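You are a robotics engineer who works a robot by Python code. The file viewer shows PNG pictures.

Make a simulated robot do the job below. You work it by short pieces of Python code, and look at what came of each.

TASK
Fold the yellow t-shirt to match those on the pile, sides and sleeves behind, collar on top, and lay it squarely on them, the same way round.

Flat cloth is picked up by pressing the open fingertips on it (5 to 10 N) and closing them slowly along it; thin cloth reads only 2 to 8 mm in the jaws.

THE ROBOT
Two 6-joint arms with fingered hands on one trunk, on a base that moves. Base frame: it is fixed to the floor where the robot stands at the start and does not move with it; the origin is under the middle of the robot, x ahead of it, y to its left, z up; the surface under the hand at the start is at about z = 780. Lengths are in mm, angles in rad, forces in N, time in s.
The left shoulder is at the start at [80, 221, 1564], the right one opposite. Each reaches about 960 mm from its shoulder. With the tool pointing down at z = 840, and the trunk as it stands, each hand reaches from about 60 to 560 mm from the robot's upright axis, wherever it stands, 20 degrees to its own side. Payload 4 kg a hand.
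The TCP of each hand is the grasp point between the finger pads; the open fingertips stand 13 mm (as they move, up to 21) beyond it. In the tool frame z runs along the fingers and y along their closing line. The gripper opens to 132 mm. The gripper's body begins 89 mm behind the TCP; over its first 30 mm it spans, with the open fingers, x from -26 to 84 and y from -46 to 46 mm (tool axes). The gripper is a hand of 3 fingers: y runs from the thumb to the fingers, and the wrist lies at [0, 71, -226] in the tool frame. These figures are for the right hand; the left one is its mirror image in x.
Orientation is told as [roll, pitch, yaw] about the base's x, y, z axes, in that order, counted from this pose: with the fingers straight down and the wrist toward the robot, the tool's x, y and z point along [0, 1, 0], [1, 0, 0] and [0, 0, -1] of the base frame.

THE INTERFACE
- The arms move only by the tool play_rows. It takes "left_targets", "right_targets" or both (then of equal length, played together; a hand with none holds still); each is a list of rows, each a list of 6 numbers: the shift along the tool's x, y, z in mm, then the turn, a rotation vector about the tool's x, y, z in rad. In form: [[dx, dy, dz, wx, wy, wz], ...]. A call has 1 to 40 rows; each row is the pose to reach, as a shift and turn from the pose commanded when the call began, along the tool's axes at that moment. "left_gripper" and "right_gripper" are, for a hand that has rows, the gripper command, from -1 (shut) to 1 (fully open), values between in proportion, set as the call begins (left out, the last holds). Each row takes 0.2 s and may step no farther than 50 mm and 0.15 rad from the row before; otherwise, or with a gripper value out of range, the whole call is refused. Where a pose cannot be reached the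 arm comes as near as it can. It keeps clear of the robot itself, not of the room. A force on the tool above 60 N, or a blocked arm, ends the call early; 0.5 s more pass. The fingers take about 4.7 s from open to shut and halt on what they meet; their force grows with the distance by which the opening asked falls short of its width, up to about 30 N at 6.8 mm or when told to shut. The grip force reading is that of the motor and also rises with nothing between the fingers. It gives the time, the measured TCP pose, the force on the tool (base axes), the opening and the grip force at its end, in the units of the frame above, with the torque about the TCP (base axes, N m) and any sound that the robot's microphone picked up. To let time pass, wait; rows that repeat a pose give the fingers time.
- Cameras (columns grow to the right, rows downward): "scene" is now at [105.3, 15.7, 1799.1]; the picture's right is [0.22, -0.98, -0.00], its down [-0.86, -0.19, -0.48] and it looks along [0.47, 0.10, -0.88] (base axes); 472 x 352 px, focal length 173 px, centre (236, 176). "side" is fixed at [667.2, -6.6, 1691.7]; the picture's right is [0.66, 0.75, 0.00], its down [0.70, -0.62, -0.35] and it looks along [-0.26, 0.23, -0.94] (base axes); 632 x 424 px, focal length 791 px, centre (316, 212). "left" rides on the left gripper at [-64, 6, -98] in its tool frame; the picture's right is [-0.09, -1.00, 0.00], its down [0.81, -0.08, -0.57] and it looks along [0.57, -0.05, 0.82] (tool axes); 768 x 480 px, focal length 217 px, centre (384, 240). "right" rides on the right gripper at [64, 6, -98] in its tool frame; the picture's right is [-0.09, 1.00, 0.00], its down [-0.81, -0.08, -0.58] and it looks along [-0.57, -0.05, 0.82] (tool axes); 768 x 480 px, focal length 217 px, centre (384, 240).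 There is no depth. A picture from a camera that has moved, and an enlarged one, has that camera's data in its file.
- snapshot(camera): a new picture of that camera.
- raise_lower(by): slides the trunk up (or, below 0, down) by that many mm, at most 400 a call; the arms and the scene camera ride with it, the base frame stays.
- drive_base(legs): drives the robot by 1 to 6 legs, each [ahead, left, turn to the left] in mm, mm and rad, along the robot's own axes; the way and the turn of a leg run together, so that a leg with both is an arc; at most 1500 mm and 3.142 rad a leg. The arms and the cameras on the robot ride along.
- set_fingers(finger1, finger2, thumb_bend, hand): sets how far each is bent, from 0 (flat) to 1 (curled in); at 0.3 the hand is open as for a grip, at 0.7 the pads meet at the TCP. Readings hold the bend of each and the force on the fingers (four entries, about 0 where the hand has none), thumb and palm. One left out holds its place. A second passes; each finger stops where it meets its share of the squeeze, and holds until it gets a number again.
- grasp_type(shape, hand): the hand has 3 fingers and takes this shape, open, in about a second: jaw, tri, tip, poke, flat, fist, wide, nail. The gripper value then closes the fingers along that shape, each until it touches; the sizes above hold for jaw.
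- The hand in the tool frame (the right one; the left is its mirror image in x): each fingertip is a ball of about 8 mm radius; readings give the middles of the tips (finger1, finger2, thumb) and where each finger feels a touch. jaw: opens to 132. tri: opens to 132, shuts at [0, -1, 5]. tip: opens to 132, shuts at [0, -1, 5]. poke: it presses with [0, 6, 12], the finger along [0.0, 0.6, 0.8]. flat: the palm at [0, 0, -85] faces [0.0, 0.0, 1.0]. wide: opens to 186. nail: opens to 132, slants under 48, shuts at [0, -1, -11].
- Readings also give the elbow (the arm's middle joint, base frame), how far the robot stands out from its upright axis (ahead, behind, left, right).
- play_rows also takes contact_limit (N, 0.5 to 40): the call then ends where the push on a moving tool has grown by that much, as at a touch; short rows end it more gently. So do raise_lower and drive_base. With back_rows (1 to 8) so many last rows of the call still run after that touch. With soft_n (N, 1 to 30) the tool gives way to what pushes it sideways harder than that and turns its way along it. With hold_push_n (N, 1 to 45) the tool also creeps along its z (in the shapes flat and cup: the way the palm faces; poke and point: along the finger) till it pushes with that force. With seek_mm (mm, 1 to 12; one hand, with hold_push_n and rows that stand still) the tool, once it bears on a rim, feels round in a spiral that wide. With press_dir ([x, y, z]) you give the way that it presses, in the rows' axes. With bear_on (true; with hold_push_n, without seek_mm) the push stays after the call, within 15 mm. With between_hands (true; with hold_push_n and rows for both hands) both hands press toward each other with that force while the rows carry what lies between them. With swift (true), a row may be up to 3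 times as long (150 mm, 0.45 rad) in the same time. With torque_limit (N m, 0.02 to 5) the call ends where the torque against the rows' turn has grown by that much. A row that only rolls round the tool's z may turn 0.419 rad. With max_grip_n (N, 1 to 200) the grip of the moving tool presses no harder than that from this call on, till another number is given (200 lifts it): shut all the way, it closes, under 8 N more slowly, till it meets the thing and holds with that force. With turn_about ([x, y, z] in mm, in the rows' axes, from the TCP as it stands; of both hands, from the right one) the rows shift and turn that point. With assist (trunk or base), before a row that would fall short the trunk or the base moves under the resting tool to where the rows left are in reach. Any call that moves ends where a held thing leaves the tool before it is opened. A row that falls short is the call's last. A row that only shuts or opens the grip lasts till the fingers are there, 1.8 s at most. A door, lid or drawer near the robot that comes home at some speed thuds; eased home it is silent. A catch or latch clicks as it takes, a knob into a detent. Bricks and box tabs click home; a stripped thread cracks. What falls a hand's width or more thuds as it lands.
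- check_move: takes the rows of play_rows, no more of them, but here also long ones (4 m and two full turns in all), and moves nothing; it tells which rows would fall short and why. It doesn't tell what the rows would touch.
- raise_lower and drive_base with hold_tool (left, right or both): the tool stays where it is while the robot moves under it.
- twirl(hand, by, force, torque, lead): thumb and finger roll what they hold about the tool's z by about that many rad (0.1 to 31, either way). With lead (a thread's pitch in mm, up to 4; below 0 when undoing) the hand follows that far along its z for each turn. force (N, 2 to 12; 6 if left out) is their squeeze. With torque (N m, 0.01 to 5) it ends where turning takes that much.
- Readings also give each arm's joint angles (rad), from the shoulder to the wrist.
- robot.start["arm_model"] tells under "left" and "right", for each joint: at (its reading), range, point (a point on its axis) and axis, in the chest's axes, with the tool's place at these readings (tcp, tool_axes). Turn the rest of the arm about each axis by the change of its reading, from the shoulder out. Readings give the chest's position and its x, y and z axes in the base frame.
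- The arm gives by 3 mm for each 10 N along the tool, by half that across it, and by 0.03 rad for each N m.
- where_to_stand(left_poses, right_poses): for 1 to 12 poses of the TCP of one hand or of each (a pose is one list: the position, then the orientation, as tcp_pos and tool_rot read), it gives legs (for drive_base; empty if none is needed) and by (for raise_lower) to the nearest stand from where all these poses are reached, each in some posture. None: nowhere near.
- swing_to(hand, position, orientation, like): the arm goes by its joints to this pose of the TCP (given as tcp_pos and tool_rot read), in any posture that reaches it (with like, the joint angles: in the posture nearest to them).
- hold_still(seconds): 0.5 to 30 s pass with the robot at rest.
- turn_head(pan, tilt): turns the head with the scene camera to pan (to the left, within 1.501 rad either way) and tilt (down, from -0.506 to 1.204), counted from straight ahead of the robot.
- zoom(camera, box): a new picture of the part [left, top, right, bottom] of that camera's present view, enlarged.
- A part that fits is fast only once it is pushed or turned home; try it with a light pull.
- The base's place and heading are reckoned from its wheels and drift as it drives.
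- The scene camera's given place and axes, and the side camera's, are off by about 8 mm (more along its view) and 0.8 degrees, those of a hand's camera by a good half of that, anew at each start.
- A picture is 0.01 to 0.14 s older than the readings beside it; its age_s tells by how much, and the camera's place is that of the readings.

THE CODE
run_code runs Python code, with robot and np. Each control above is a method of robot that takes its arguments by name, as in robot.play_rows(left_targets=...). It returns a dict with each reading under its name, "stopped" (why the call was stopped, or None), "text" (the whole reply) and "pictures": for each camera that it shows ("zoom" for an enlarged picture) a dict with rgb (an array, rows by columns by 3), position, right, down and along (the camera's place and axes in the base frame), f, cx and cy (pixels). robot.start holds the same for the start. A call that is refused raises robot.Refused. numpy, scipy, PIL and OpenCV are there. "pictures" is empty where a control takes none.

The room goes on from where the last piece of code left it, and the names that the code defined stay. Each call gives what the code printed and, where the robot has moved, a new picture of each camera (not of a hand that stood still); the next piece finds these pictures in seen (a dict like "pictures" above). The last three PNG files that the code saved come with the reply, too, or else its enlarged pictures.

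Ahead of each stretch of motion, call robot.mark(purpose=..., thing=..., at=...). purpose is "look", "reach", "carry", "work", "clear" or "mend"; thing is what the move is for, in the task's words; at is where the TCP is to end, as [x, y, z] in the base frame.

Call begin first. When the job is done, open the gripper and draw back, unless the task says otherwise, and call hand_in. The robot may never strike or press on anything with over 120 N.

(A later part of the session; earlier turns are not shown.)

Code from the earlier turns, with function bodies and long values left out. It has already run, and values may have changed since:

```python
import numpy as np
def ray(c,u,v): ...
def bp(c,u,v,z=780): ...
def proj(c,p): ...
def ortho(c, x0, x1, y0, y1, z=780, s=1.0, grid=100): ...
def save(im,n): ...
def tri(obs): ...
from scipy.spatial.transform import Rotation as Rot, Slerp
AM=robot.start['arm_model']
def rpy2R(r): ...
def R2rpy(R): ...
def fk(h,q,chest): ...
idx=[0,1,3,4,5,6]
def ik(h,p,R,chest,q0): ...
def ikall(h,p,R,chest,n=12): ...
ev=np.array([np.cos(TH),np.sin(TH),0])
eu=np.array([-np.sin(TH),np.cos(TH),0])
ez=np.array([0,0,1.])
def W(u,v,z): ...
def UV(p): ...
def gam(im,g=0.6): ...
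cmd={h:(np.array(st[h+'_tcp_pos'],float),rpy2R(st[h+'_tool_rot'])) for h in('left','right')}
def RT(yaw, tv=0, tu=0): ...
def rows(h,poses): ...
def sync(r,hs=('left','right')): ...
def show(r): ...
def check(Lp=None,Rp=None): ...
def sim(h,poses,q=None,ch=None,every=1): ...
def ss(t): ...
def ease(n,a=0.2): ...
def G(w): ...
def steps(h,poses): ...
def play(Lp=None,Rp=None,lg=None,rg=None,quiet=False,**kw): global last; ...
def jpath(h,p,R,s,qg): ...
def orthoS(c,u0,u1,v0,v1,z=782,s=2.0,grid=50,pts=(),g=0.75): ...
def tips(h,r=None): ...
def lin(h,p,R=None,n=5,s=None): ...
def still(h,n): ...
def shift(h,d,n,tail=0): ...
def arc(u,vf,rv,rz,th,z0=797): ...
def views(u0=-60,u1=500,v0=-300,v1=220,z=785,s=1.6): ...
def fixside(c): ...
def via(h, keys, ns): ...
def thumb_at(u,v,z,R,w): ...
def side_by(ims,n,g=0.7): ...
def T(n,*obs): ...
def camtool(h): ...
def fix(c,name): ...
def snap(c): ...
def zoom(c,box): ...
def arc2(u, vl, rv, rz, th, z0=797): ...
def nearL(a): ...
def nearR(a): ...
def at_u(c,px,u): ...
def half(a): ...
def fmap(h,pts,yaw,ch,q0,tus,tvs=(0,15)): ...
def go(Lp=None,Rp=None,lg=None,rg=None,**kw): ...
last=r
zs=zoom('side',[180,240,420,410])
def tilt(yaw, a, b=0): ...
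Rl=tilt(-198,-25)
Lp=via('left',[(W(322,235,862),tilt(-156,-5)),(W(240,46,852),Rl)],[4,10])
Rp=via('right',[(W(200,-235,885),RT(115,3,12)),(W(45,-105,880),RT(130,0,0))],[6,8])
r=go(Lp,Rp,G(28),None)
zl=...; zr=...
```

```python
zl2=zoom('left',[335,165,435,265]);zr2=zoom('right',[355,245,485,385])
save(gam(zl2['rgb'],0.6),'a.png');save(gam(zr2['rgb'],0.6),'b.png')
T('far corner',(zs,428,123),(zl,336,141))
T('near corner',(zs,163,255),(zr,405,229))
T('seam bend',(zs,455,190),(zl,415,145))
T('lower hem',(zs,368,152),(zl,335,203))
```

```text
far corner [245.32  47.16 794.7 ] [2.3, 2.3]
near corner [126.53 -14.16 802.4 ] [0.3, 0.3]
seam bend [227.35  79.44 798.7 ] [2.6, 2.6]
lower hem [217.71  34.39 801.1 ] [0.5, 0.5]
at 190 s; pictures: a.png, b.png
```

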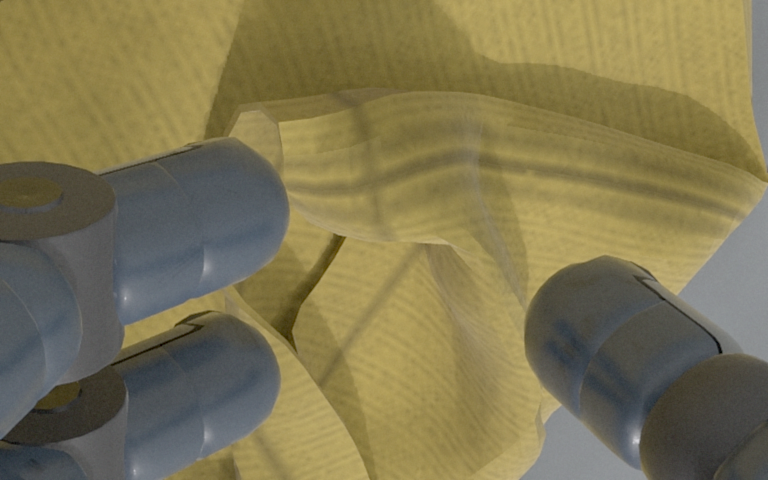

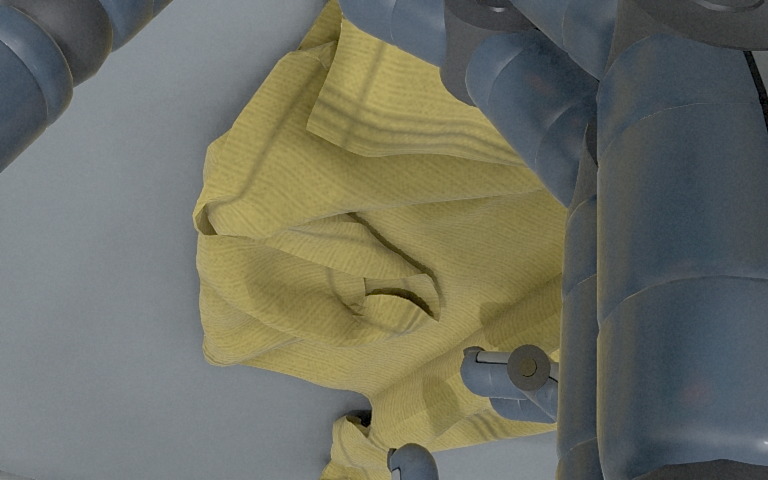

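```python
T('far corner',(zs,428,123),(zr2,439,320))
T('far corner',(zl2,238,108),(zr2,439,320))
T('far corner3',(zs,428,123),(zl2,238,108),(zr2,439,320))
T('lower hem',(zs,368,152),(zr2,433,277))
T('lower hem',(zl2,226,290),(zr2,433,277))
T('upper hem',(zs,407,188),(zl2,440,245))
T('upper hem',(zs,407,188),(zr2,385,296))
```

```text
far corner [245.09  49.68 800.9 ] [0.6, 0.6]
far corner [246.14  46.75 800.5 ] [2.5, 2.5]
far corner3 [245.82  48.01 799.5 ] [1.9, 3.4, 2.0]
lower hem [221.76  31.81 797.6 ] [4.0, 4.0]
lower hem [221.67  30.55 801.3 ] [3.3, 3.3]
upper hem [214.15  63.93 809.2 ] [4.5, 4.5]
upper hem [217.72  56.37 795.  ] [3.1, 3.1]
at 190 s; pictures: none, as the robot has not moved
```

```python
Lp=via('left',[(W(240,41,815),Rl),(W(239,43,808),Rl),(W(236,52,808),Rl)],[3,1,2])
r=go(Lp,None)
print(tips('left'))
zl2=zoom('left',[325,165,445,285]);zr2=zoom('right',[385,300,475,390])
save(gam(zl2['rgb'],0.6),'a.png');save(gam(zr2['rgb'],0.6),'b.png')
```

```text
t 191.4 stopped None chest [1.9, 0.4, 1444.1]
left uvz [236.33  51.69 806.7 ] rot [  0.2  24.7 176.3] F [2.3, 0.4, 0.1] w 28.1 gf 0.0 q [-0.14, -0.237, 0.0, 1.66, -0.223, -0.302, -2.894]
   tips [[-12.5, 21.7, 4.5], [12.4, 21.6, 5.0], [0.3, -22.6, 3.4]] ff [0.0, 0.0, 0.1, 0.1, 0.0, 0.0]
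right uvz [  44.18 -106.17  880.6 ] rot [  0.1   0.  143.9] F [-0.2, 0.0, 0.3] w 25.5 gf 0.0 q [-0.651, -0.096, 0.0, 1.892, -0.665, -1.562, -1.937]
   tips [[12.7, 20.3, 5.1], [-12.8, 19.5, 5.2], [-0.6, -20.7, 3.7]] ff [0.1, 0.0, 0.0, 0.1, 0.0, 0.1]
[[253.68  38.58 793.5 ]
 [229.91  31.17 793.18]
 [229.28  72.49 813.05]]
at 191 s; pictures: scene, left, side, a.png, b.png
```

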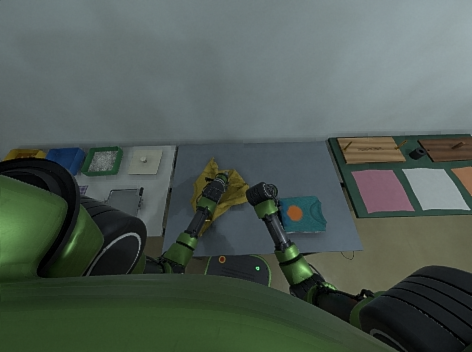

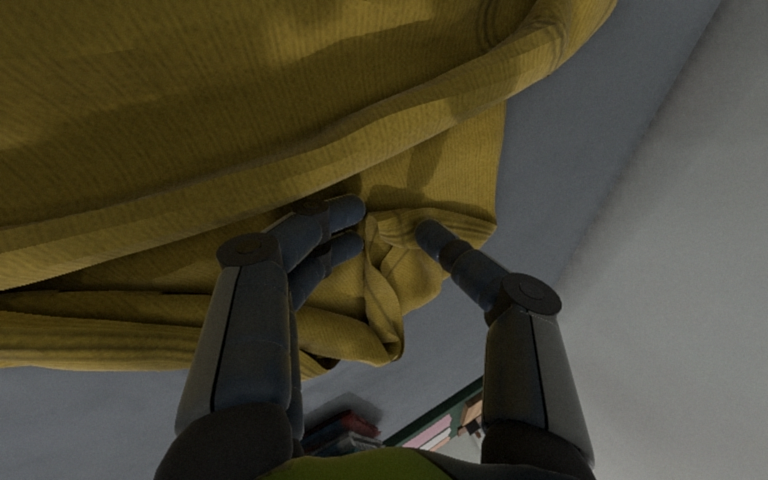

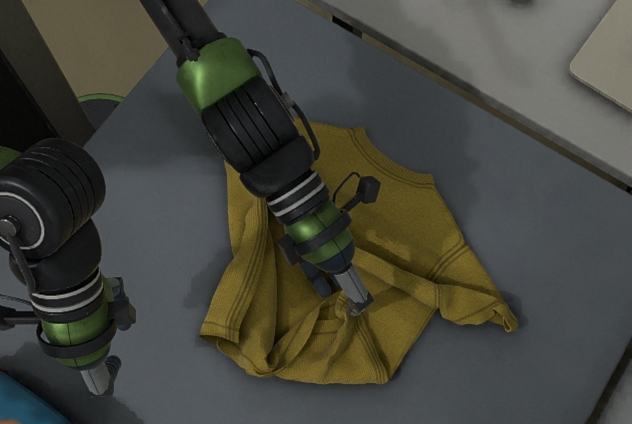

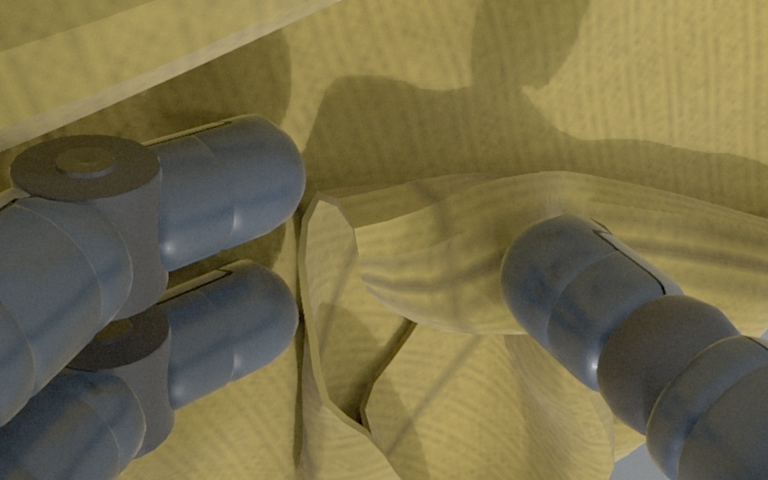

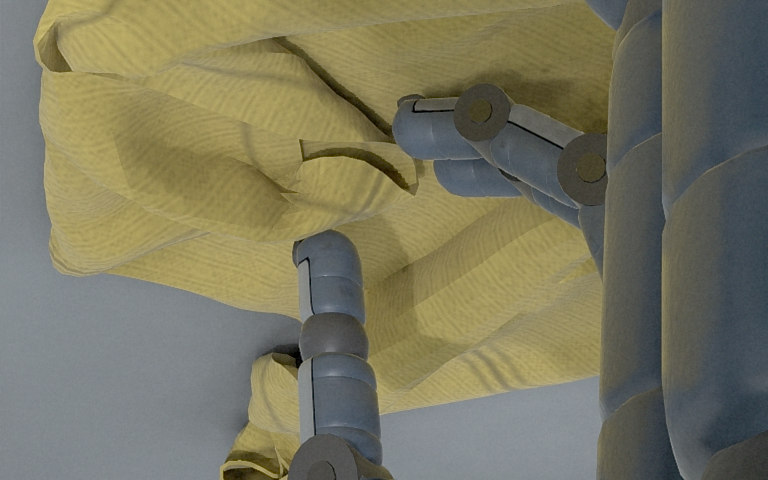

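```python
r=play(shift('left',-3*eu+4*ev-4*ez,4,3),None,-1,None)
print(tips('left'))
zl2=zoom('left',[325,165,445,285]);zr2=zoom('right',[385,300,475,390])
a=np.hstack([zl2['rgb'],zr2['rgb']])
r=go(lin('left',cmd['left'][0]+25*ez-8*eu+4*ev,None,3),None)
zl2=zoom('left',[325,165,445,285]);zr2=zoom('right',[385,310,475,400])
save(gam(np.vstack([a,np.hstack([zl2['rgb'],zr2['rgb']])]),0.6),'a.png')
```

```text
t 193.3 stopped None chest [1.9, 0.4, 1444.1]
left uvz [233.31  55.88 802.8 ] rot [  0.3  24.7 176.4] F [2.6, 0.3, 0.3] w 0.0 gf 29.4 q [-0.143, -0.222, 0.0, 1.634, -0.243, -0.293, -2.871]
   tips [[-12.1, -3.5, 3.4], [12.2, -3.3, 2.9], [-0.5, 3.8, 0.0]] ff [0.0, 0.0, 0.0, 0.0, 0.1, 0.0]
right uvz [  44.21 -106.26  880.6 ] rot [  0.1   0.  143.9] F [-0.1, 0.0, 0.2] w 25.5 gf 0.0 q [-0.651, -0.096, 0.0, 1.892, -0.665, -1.562, -1.937]
   tips [[12.7, 20.3, 5.1], [-12.8, 19.5, 5.2], [-0.6, -20.7, 3.7]] ff [0.1, 0.1, 0.0, 0.1, 0.0, 0.0]
[[243.4   63.97 801.12]
 [220.4   56.13 801.6 ]
 [234.84  52.75 801.21]]
t 194.8 stopped None chest [1.9, 0.4, 1444.1]
left uvz [224.93  59.64 827.1 ] rot [  0.3  24.7 176.4] F [2.6, -0.1, -0.6] w 0.0 gf 30.4 q [-0.166, -0.218, 0.0, 1.705, -0.25, -0.368, -2.862]
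   tips [[-11.6, -6.5, 1.1], [12.1, -5.2, 1.0], [0.4, 7.2, -0.8]] ff [0.0, 0.0, 0.0, 0.0, 0.0, 0.0]
right uvz [  44.21 -106.26  880.6 ] rot [  0.1   0.  143.9] F [-0.2, 0.0, 0.2] w 25.5 gf 0.1 q [-0.651, -0.096, 0.0, 1.892, -0.665, -1.562, -1.937]
   tips [[12.7, 20.3, 5.1], [-12.8, 19.5, 5.2], [-0.6, -20.7, 3.7]] ff [0.0, 0.0, 0.0, 0.0, 0.0, 0.0]
at 196 s; pictures: scene, left, side, a.png
```

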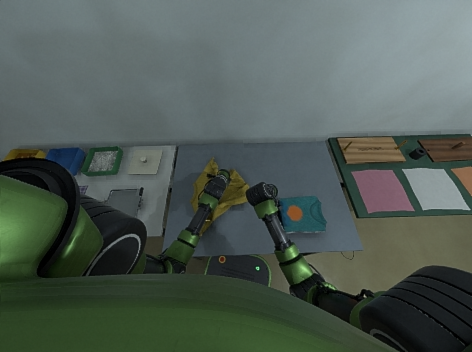

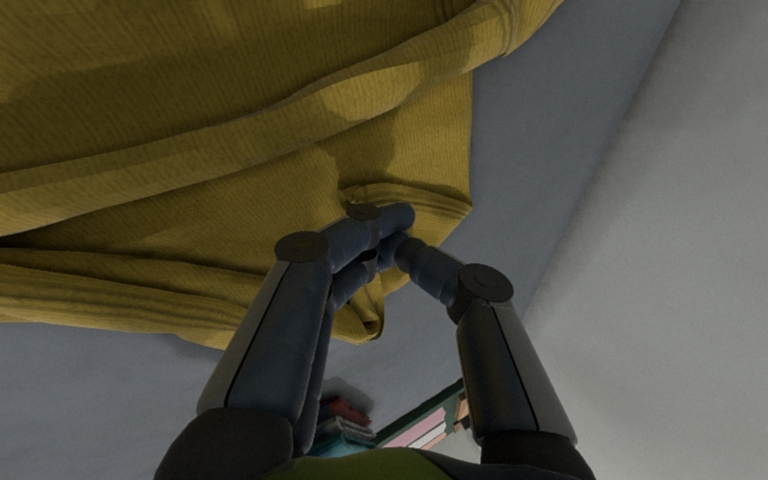

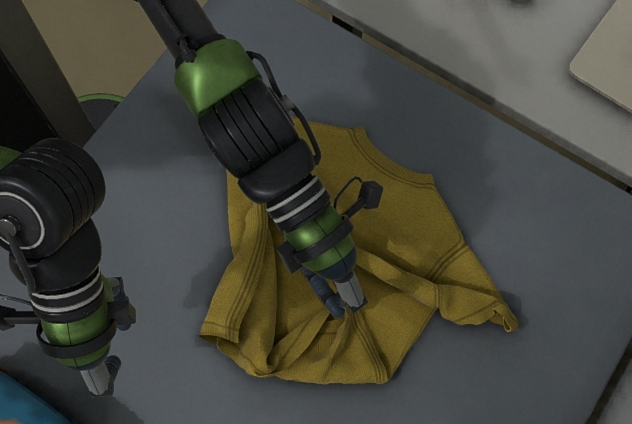

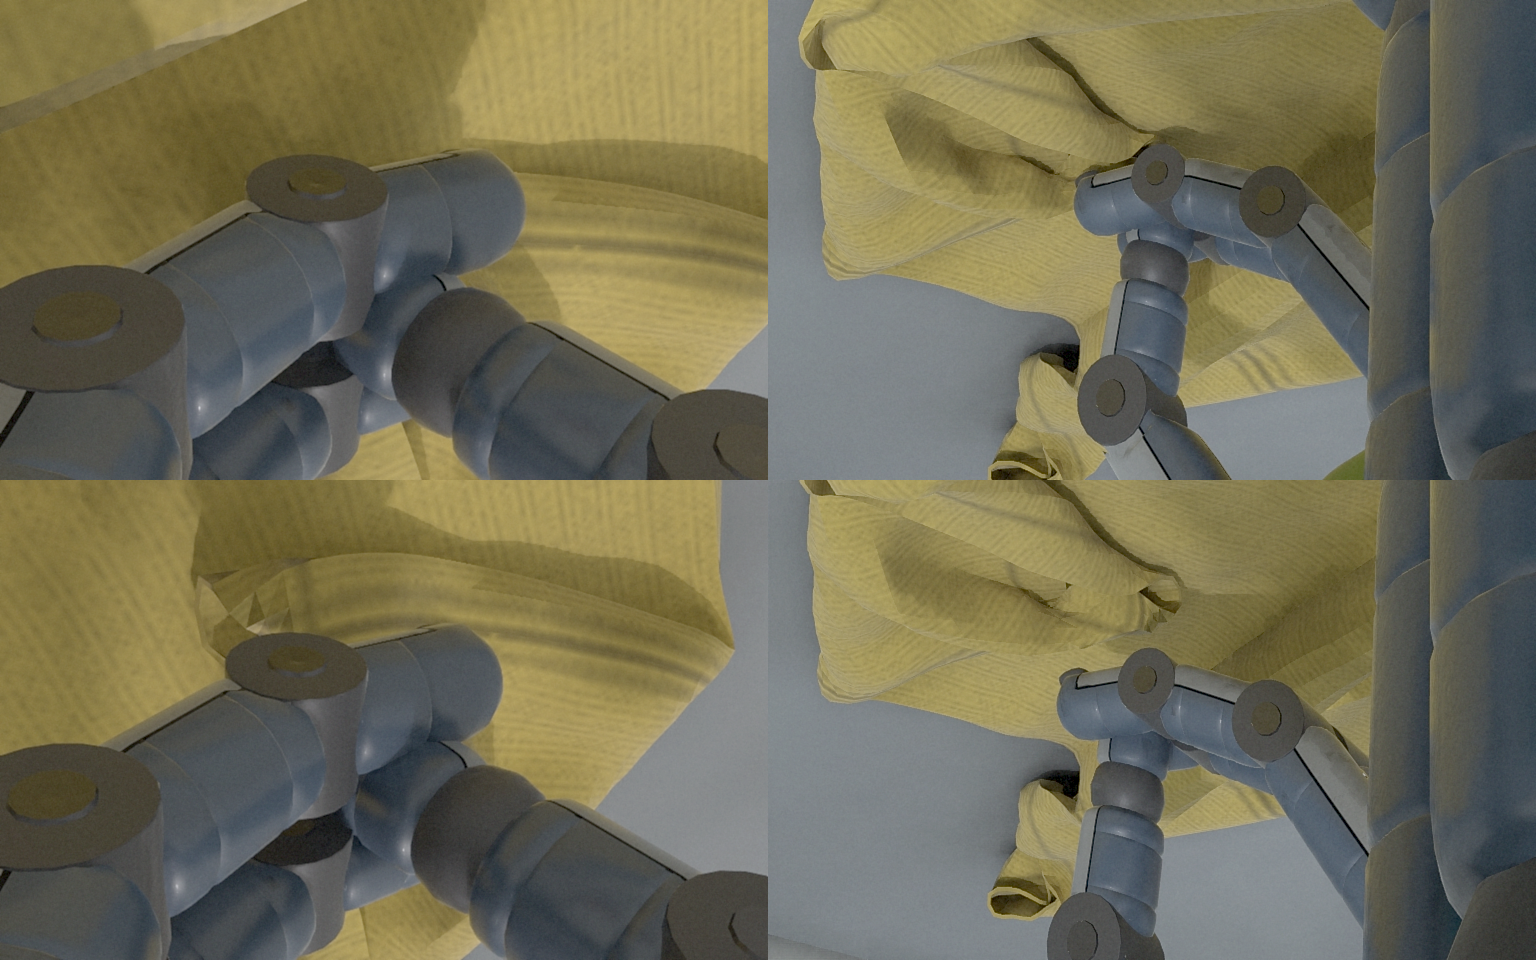

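```python
Rl=tilt(-148,26)
print(Rl[:,2]@eu,Rl[:,2]@ev)
sim('left',[(W(225,66,840),Rl),(W(225,66,809),Rl),(W(210,42,809),Rl),(W(222,60,800),Rl),(W(120,110,900),tilt(-160,10)),(W(-15,165,803),tilt(-195,-10))])
robot.mark(purpose='mend',thing='yellow t-shirt, far hem corner',at=list(map(float,W(222,60,800))))
Lp=via('left',[(W(228,66,848),tilt(-173,0)),(W(230,72,842),Rl)],[6,6])
r=go(Lp,None,G(40),None)
print(tips('left'))
zl2=zoom('left',[305,135,485,315]);zr2=zoom('right',[385,300,475,390]);zs=zoom('side',[270,255,410,395])
save(gam(np.hstack([zl2['rgb'],zr2['rgb']]),0.6),'a.png');save(orthoS(zs,150,300,0,160,z=800,s=5,grid=20),'b.png')
```

```text
-0.23230131556753425 -0.37175981644438616
left 0 err 0.0 [-0.07  0.28  1.34 -0.19 -1.46 -2.26] tcp [225.  66. 840.] wrist [ 244.   96. 1074.]
left 1 err 0.0 [-0.07  0.29  1.23 -0.19 -1.37 -2.25] tcp [225.  66. 809.] wrist [ 244.   96. 1043.]
left 2 err 0.0 [-0.11  0.24  1.31 -0.2  -1.4  -2.2 ] tcp [210.  42. 809.] wrist [ 229.   72. 1043.]
left 3 err 0.0 [-0.08  0.28  1.22 -0.19 -1.35 -2.23] tcp [222.  60. 800.] wrist [ 241.   90. 1034.]
left 4 err 0.0 [-0.32  0.41  1.32 -0.41 -1.41 -2.23] tcp [120. 110. 900.] wrist [ 110.   81. 1134.]
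left 5 err 0.0 [-0.48  0.69  0.47 -0.82 -0.49 -2.07] tcp [-15. 165. 803.] wrist [  13.   60. 1013.]
t 199.4 stopped None chest [3.0, 0.5, 1444.1]
left uvz [230.35  72.46 840.8 ] rot [   0.   -26.2 -133.9] F [0.3, 0.0, -0.4] w 40.7 gf 0.0 q [-0.052, 0.279, 0.0, 1.349, -0.183, -1.468, -2.281]
   tips [[-11.9, 28.8, 5.1], [11.0, 28.3, 5.1], [-0.7, -29.2, 4.1]] ff [0.0, 0.0, 0.1, 0.0, 0.0, 0.0]
right uvz [  44.21 -106.26  880.6 ] rot [  0.1   0.  143.9] F [-0.1, 0.1, 0.4] w 25.5 gf 0.2 q [-0.653, -0.098, 0.0, 1.894, -0.665, -1.562, -1.936]
   tips [[12.7, 20.3, 5.1], [-12.8, 19.5, 5.2], [-0.6, -20.7, 3.7]] ff [0.1, 0.1, 0.0, 0.0, 0.0, 0.1]
[[225.61  42.32 848.93]
 [206.41  54.8  848.71]
 [243.84  92.8  824.24]]
at 199 s; pictures: scene, left, side, a.png, b.png
```

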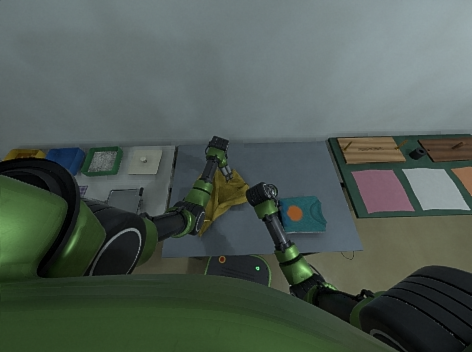

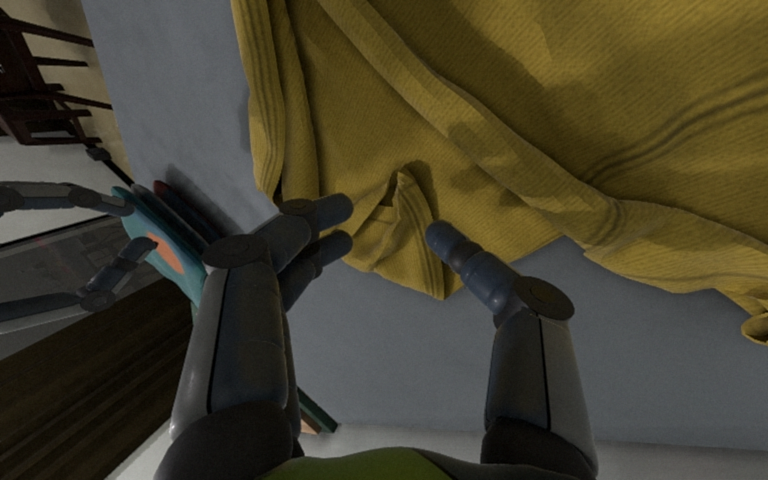

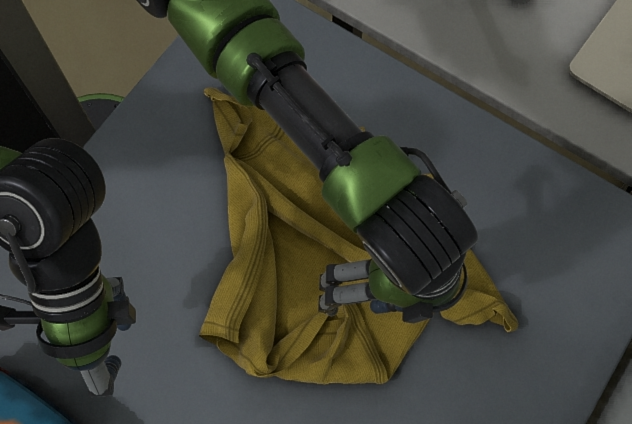

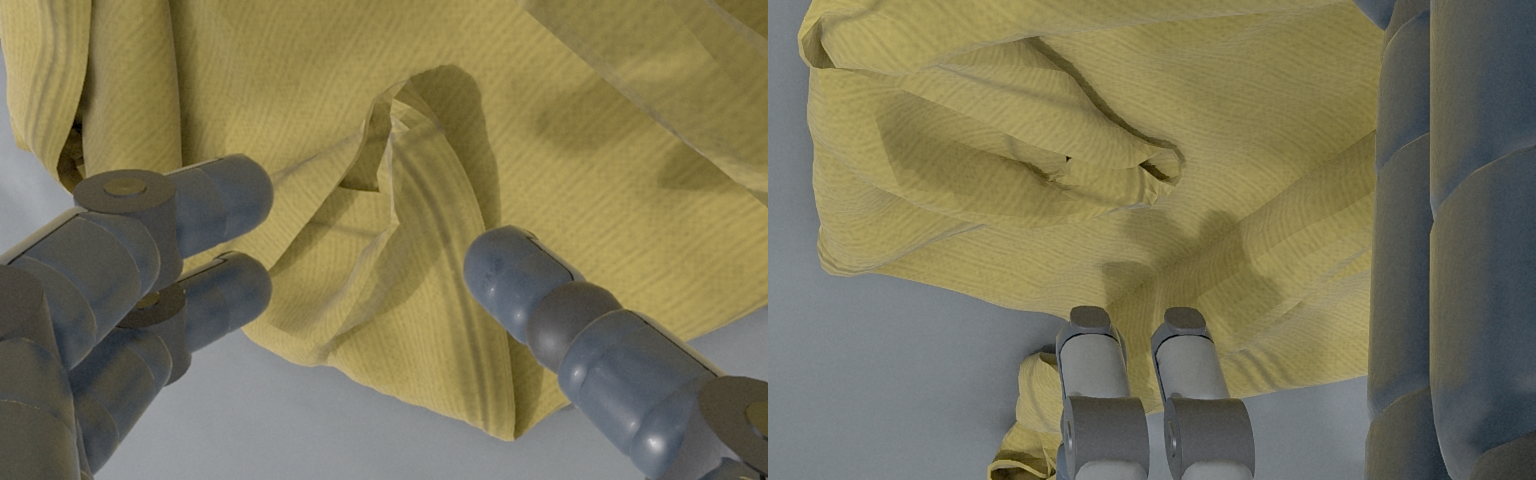

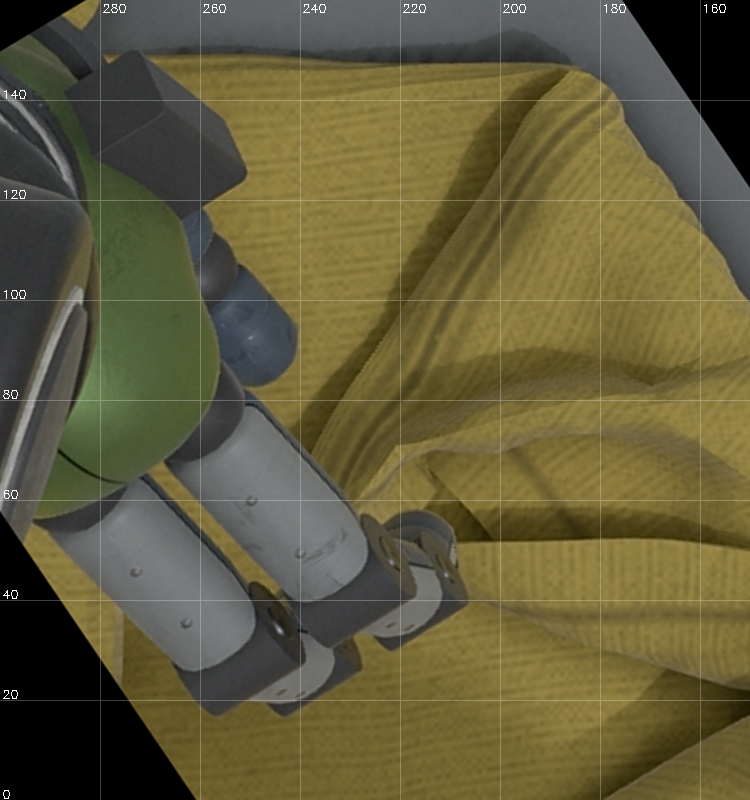

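```python
zl3=zoom('left',[370,160,460,305])
save(gam(zl3['rgb'],0.6),'a.png')
for z in (790,795,800,805):
    print(z,[UV(bp(zl2,*p,z))[:2].round() for p in [(405,82),(442,125),(470,185),(485,228),(514,345),(514,438)]])
    print('   side',[UV(bp(zs,*proj(zs,np.array([W(*q,800)]))[0],z))[:2].round() for q in [(238,69),(227,88),(210,112),(186,146)]])
T('corner',(zl2,398,92),(zr2,1180-768,178))
```

```text
790 [array([241.,  46.]), array([240.,  61.]), array([234.,  78.]), array([228.,  90.]), array([207., 123.]), array([180., 150.])]
   side [array([240.,  68.]), array([229.,  87.]), array([212., 111.]), array([188., 146.])]
795 [array([244.,  47.]), array([243.,  61.]), array([236.,  78.]), array([231.,  89.]), array([210., 121.]), array([185., 148.])]
   side [array([239.,  68.]), array([228.,  88.]), array([211., 112.]), array([187., 146.])]
800 [array([246.,  48.]), array([245.,  62.]), array([239.,  77.]), array([233.,  88.]), array([214., 119.]), array([189., 145.])]
   side [array([238.,  69.]), array([227.,  88.]), array([210., 112.]), array([186., 146.])]
805 [array([248.,  49.]), array([247.,  62.]), array([241.,  77.]), array([236.,  87.]), array([217., 117.]), array([193., 142.])]
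   side [array([237.,  69.]), array([226.,  88.]), array([209., 112.]), array([185., 146.])]
corner [241.61  46.74 796.1 ] [1.1, 1.1]
at 199 s; pictures: a.png
```

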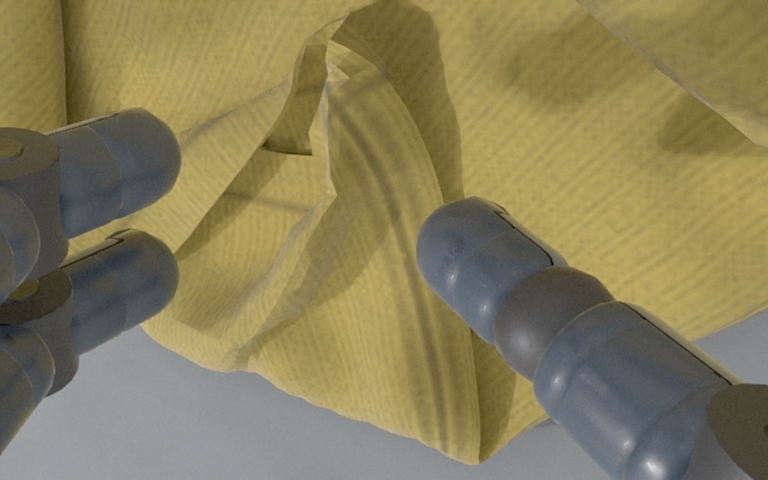

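```python
Rl=tilt(-148,4)
Lp=via('left',[(W(226,64,820),Rl),(W(226,64,800.5),Rl)],[5,3])
r=go(Lp,None)
print(tips('left'))
zl2=zoom('left',[305,135,485,315]);zr2=zoom('right',[385,300,475,390])
save(gam(np.hstack([zl2['rgb'],zr2['rgb']]),0.6),'a.png')
```

```text
t 201.4 stopped None chest [2.6, 0.2, 1444.1]
left uvz [225.75  63.76 799.5 ] rot [  -0.1   -4.1 -133.8] F [0.3, -0.8, 0.9] w 40.7 gf 0.0 q [-0.23, 0.122, 0.0, 1.424, -0.564, -1.248, -2.004]
   tips [[-11.9, 28.8, 5.1], [11.0, 28.3, 5.1], [-0.7, -29.2, 4.1]] ff [0.0, 0.1, 0.0, 0.1, 0.0, 0.0]
right uvz [  44.09 -106.19  880.6 ] rot [  0.1   0.  143.9] F [-0.1, -0.1, 0.2] w 25.5 gf 0.0 q [-0.651, -0.096, 0.0, 1.894, -0.665, -1.562, -1.936]
   tips [[12.7, 20.3, 5.1], [-12.8, 19.5, 5.2], [-0.6, -20.7, 3.7]] ff [0.0, 0.1, 0.0, 0.0, 0.0, 0.1]
[[220.42  32.79 796.48]
 [201.27  45.35 796.4 ]
 [241.63  87.84 793.34]]
at 201 s; pictures: scene, left, side, a.png
```

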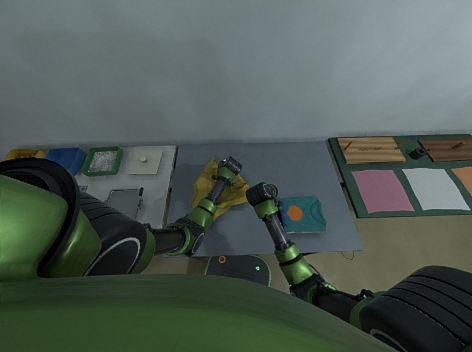

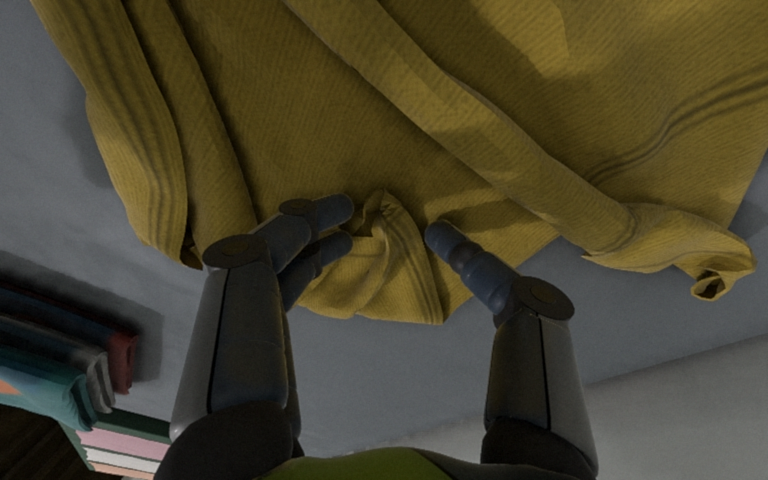

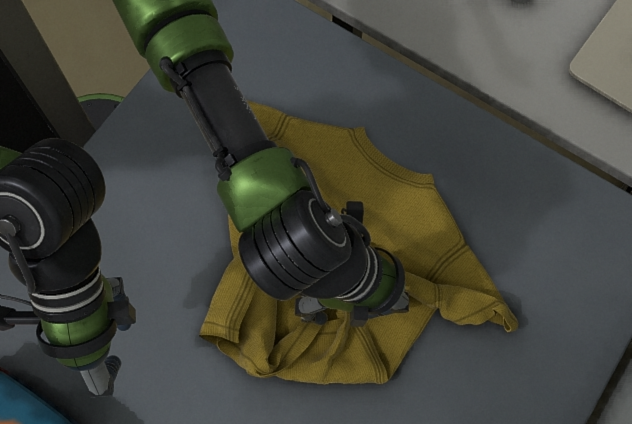

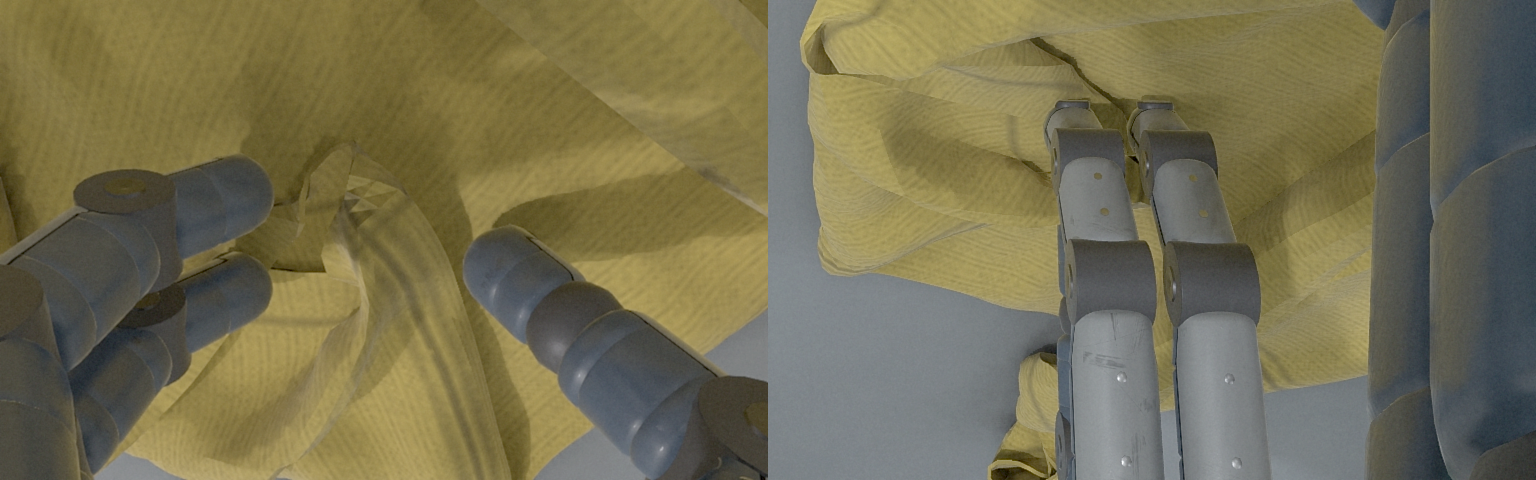

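```python
r=play(shift('left',-2.5*ez,3,5),None,-1,None)
print(tips('left'))
zl2=zoom('left',[305,135,485,315]);zr2=zoom('right',[385,300,475,390])
a=np.hstack([zl2['rgb'],zr2['rgb']])
r=go(lin('left',cmd['left'][0]+28*ez-8*eu+4*ev,None,3),None)
zl2=zoom('left',[305,135,485,315]);zr2=zoom('right',[385,310,475,400])
save(gam(np.vstack([a,np.hstack([zl2['rgb'],zr2['rgb']])]),0.6),'a.png')
```

```text
t 205.2 stopped None chest [2.0, 0.0, 1444.1]
left uvz [225.65  64.56 798.3 ] rot [   0.    -4.1 -133.8] F [-0.1, -0.6, 5.1] w 0.0 gf 30.3 q [-0.229, 0.126, 0.0, 1.417, -0.564, -1.241, -2.002]
   tips [[-11.9, 4.0, 5.5], [12.0, 6.4, 4.8], [-0.3, -5.5, 4.5]] ff [0.0, 0.1, 0.0, 0.0, 0.0, 0.0]
right uvz [  44.04 -106.41  880.6 ] rot [  0.1   0.  143.9] F [-0.2, 0.1, 0.3] w 25.5 gf 0.1 q [-0.651, -0.096, 0.0, 1.892, -0.665, -1.562, -1.937]
   tips [[12.7, 20.3, 5.1], [-12.8, 19.5, 5.2], [-0.6, -20.7, 3.7]] ff [0.0, 0.1, 0.0, 0.0, 0.0, 0.1]
[[233.42  54.54 793.1 ]
 [211.91  65.22 793.97]
 [228.64  68.79 793.42]]
t 206.4 stopped None chest [2.6, 0.2, 1444.1]
left uvz [218.    67.48 824.  ] rot [  -0.1   -4.1 -133.7] F [0.1, -0.1, -0.1] w 0.0 gf 30.2 q [-0.243, 0.134, 0.0, 1.482, -0.555, -1.312, -2.03]
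   tips [[-11.9, 4.0, 5.5], [12.0, 6.4, 4.8], [-0.3, -5.5, 4.5]] ff [0.1, 0.0, 0.0, 0.0, 0.0, 0.0]
right uvz [  44.01 -106.31  880.7 ] rot [  0.1   0.  143.9] F [-0.3, -0.2, 0.2] w 25.5 gf 0.3 q [-0.651, -0.096, 0.0, 1.894, -0.665, -1.562, -1.937]
   tips [[12.7, 20.3, 5.1], [-12.8, 19.5, 5.2], [-0.6, -20.7, 3.7]] ff [0.1, 0.1, 0.0, 0.1, 0.1, 0.0]
at 206 s; pictures: scene, left, side, a.png
```

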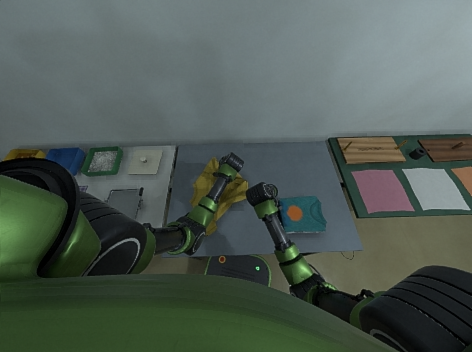

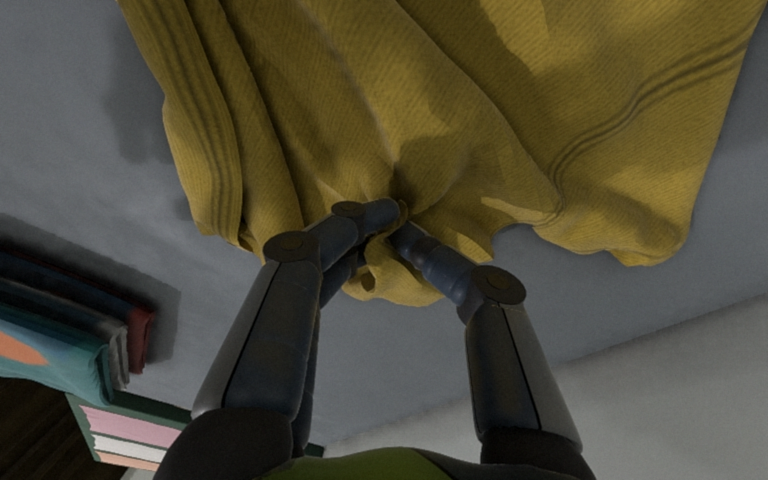

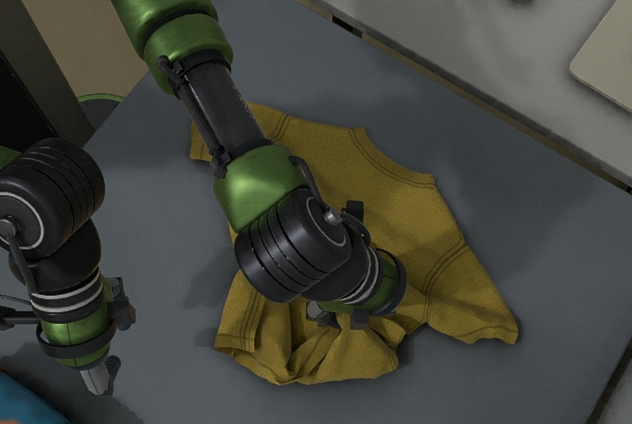

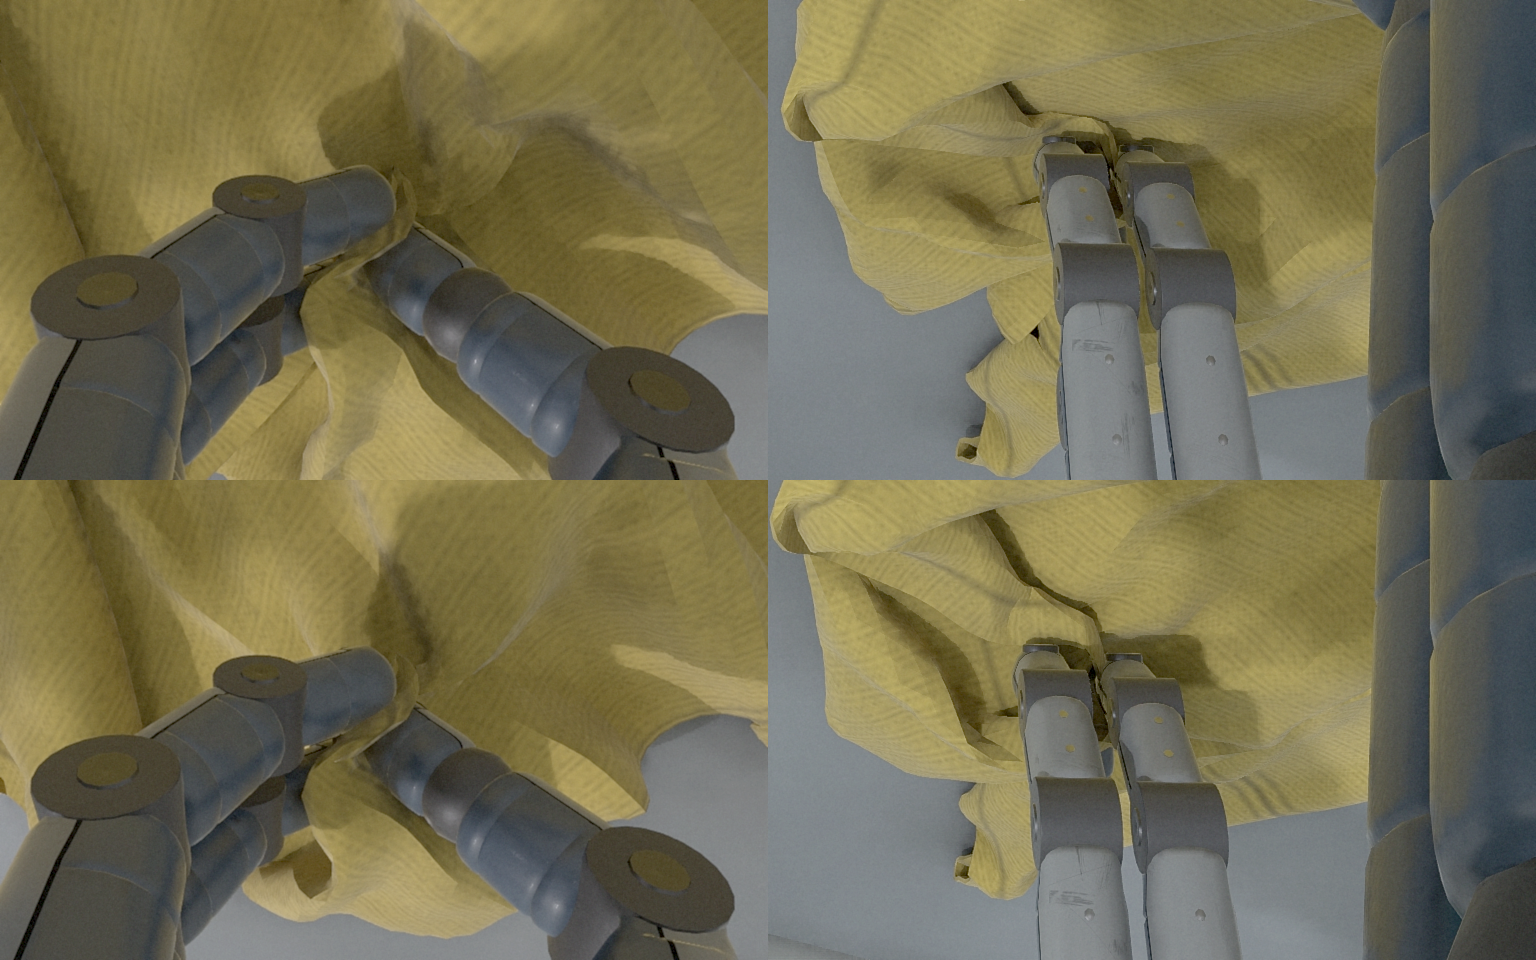

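```python
robot.mark(purpose='clear',thing='yellow t-shirt, far hem corner',at=list(map(float,W(230,110,880))))
r=play(still('left',4),None,G(34),None,quiet=True);print(r['stopped'])
Lp=via('left',[(W(222,75,865),tilt(-150,2)),(W(290,215,885),RT(-172,0,0))],[3,7])
r=go(Lp,None)
zs=zoom('side',[170,60,560,410])
save(orthoS(zs,40,480,-290,290,z=786,s=1.8),'a.png')
zl=zoom('left',[234,100,534,400]);save(gam(zl['rgb'],0.6),'b.png')
```

```text
None
t 210.5 stopped None chest [3.2, 0.6, 1444.1]
left uvz [289.73 215.29 883.2 ] rot [   0.    -0.3 -157.9] F [0.6, -0.5, 0.4] w 34.6 gf 0.0 q [0.03, 0.377, 0.0, 1.309, -0.262, -1.038, -2.728]
   tips [[-12.1, 25.4, 5.3], [11.8, 25.5, 5.2], [-0.1, -26.8, 3.8]] ff [0.0, 0.1, 0.0, 0.0, 0.0, 0.1]
right uvz [  44.31 -106.24  880.6 ] rot [  0.1   0.  143.9] F [-0.4, -0.1, 0.2] w 25.5 gf 0.1 q [-0.653, -0.098, 0.0, 1.895, -0.667, -1.562, -1.936]
   tips [[12.7, 20.3, 5.1], [-12.8, 19.5, 5.2], [-0.6, -20.7, 3.7]] ff [0.0, 0.0, 0.0, 0.0, 0.0, 0.0]
at 211 s; pictures: scene, left, side, a.png, b.png
```

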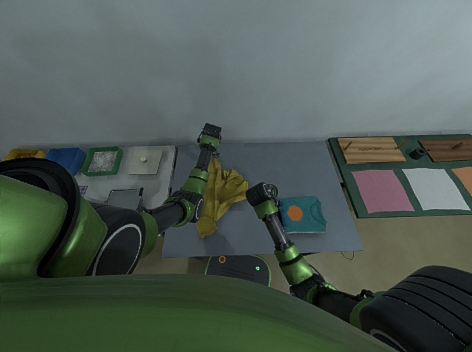

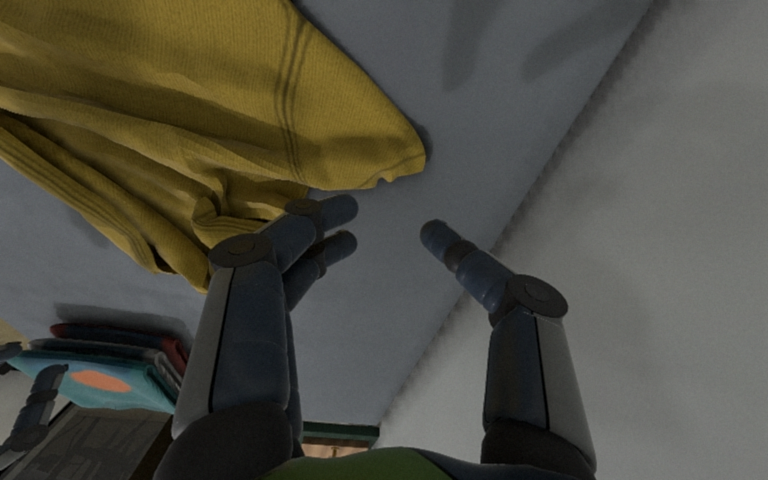

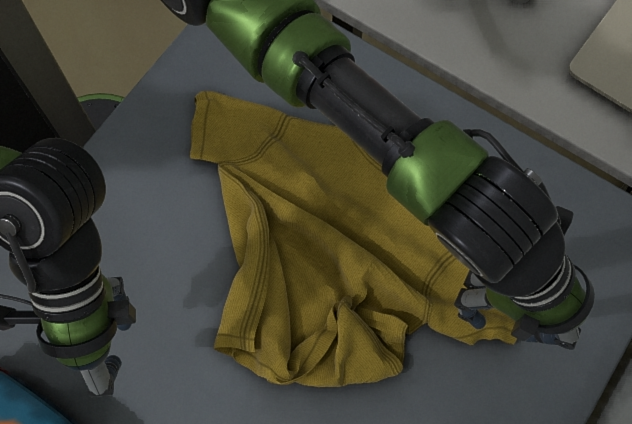

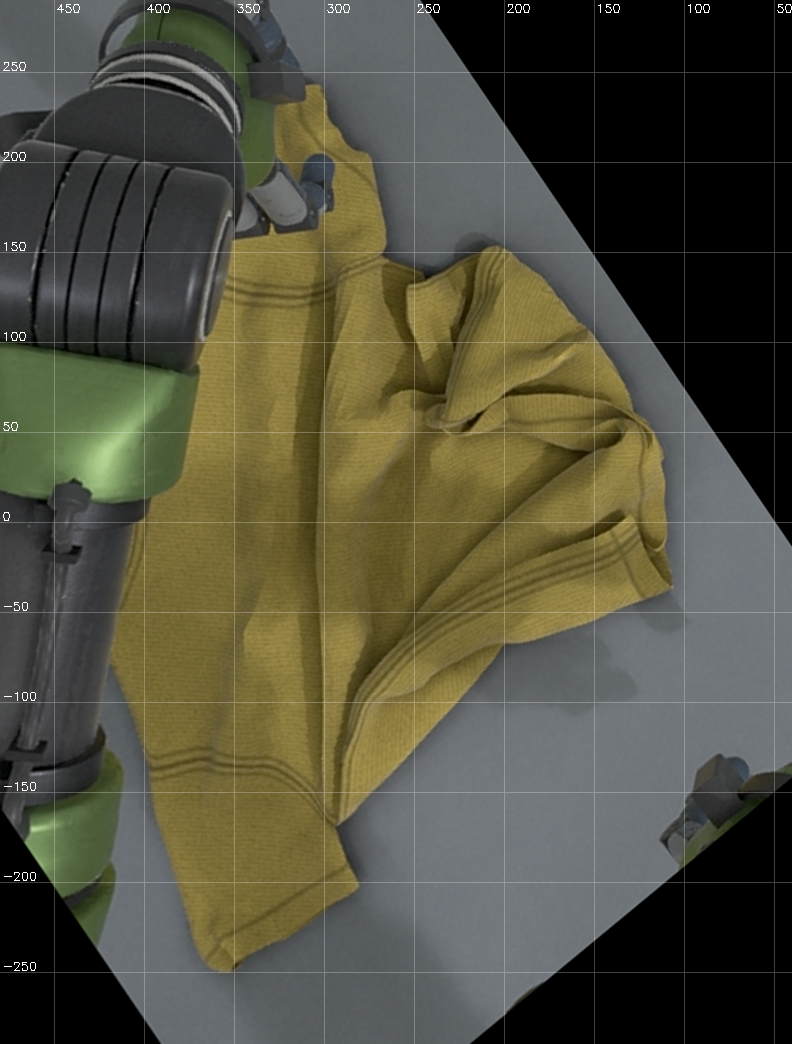

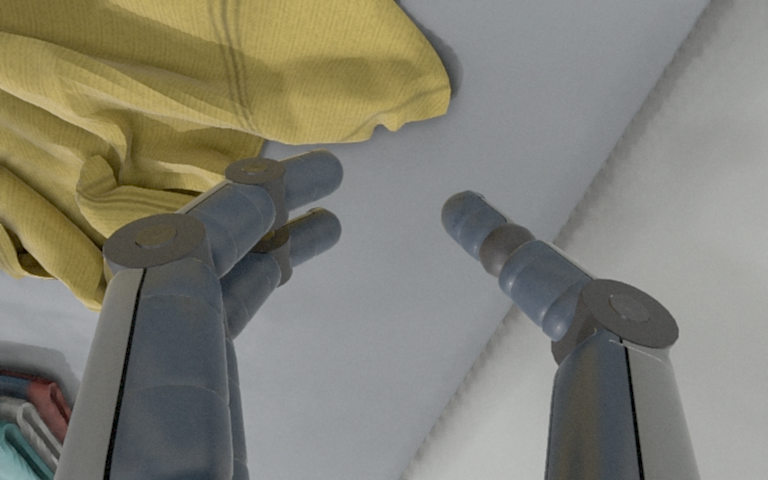

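```python
zs1=zoom('side',[175,70,255,150]);zl=zoom('left',[370,110,470,210])
save(np.hstack([orthoS(zs1,310,400,-280,-190,z=786,s=6,grid=10),orthoS(zl,270,360,180,270,z=786,s=6,grid=10)]),'a.png')
for h in ('left','right'): print(h,np.array(AM[h]['range'])[idx].tolist())
def marg(h,q):
    rg=np.array(AM[h]['range'])[idx];return np.minimum(q[idx]-rg[:,0],rg[:,1]-q[idx]).min()
for cz in (1444,1564):
    ch=np.array([2.5,0,cz]);print('chest',cz)
    for h,p,yaw in (('right',(10,-262,1175),160),('left',(10,250,1175),-172)):
        q0=np.array(last[h+'_joint angles'])
        for tv in (-20,0,20,40,60):
            out=[]
            for tu in (-40,-20,0,20,40,60,80):
                q,e=ik(h,W(*p),RT(yaw,tv,tu),ch,q0);out.append('%5.2f'%marg(h,q) if e<1 else '  x  ')
            print(h,'tv',tv,' '.join(out))
```

```text
left [[-1.8675, 1.8675], [-1.15192, 2.16421], [0.03491, 2.56563], [-2.86234, 2.86234], [-2.00713, 2.00713], [-3.00197, 3.00197]]
right [[-1.8675, 1.8675], [-1.15192, 2.16421], [0.03491, 2.56563], [-2.86234, 2.86234], [-2.00713, 2.00713], [-3.00197, 3.00197]]
chest 1444
right tv -20   x     x     x     x     x     x     x  
right tv 0   x     x     x     x     x     x    0.08
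right tv 20   x     x     x     x     x     x    0.12
right tv 40  0.03   x     x     x     x     x     x  
right tv 60  0.09   x     x     x     x    0.07  0.27
left tv -20  0.56  0.52   x     x     x     x     x  
left tv 0  0.70  0.59  0.54  0.18   x     x     x  
left tv 20  0.63  0.62  0.60  0.63   x     x     x  
left tv 40  0.57  0.73  0.79  0.75   x     x     x  
left tv 60  0.70  0.95  1.13  0.81   x     x     x  
chest 1564
right tv -20   x     x     x     x    0.02  0.06  0.09
right tv 0  0.02   x     x     x     x    0.11  0.15
right tv 20  0.06   x     x     x     x     x     x  
right tv 40  0.01  0.11   x     x     x    0.27   x  
right tv 60   x     x     x    0.00   x     x    0.17
left tv -20  0.69  0.41   x     x     x     x     x  
left tv 0  0.66  0.66  0.67   x     x     x     x  
left tv 20  0.62  0.74  0.79  0.62   x     x     x  
left tv 40  0.68  1.02  1.07  0.76   x     x     x  
left tv 60   x    1.12  1.11  0.59   x     x     x
at 211 s; pictures: a.png
```

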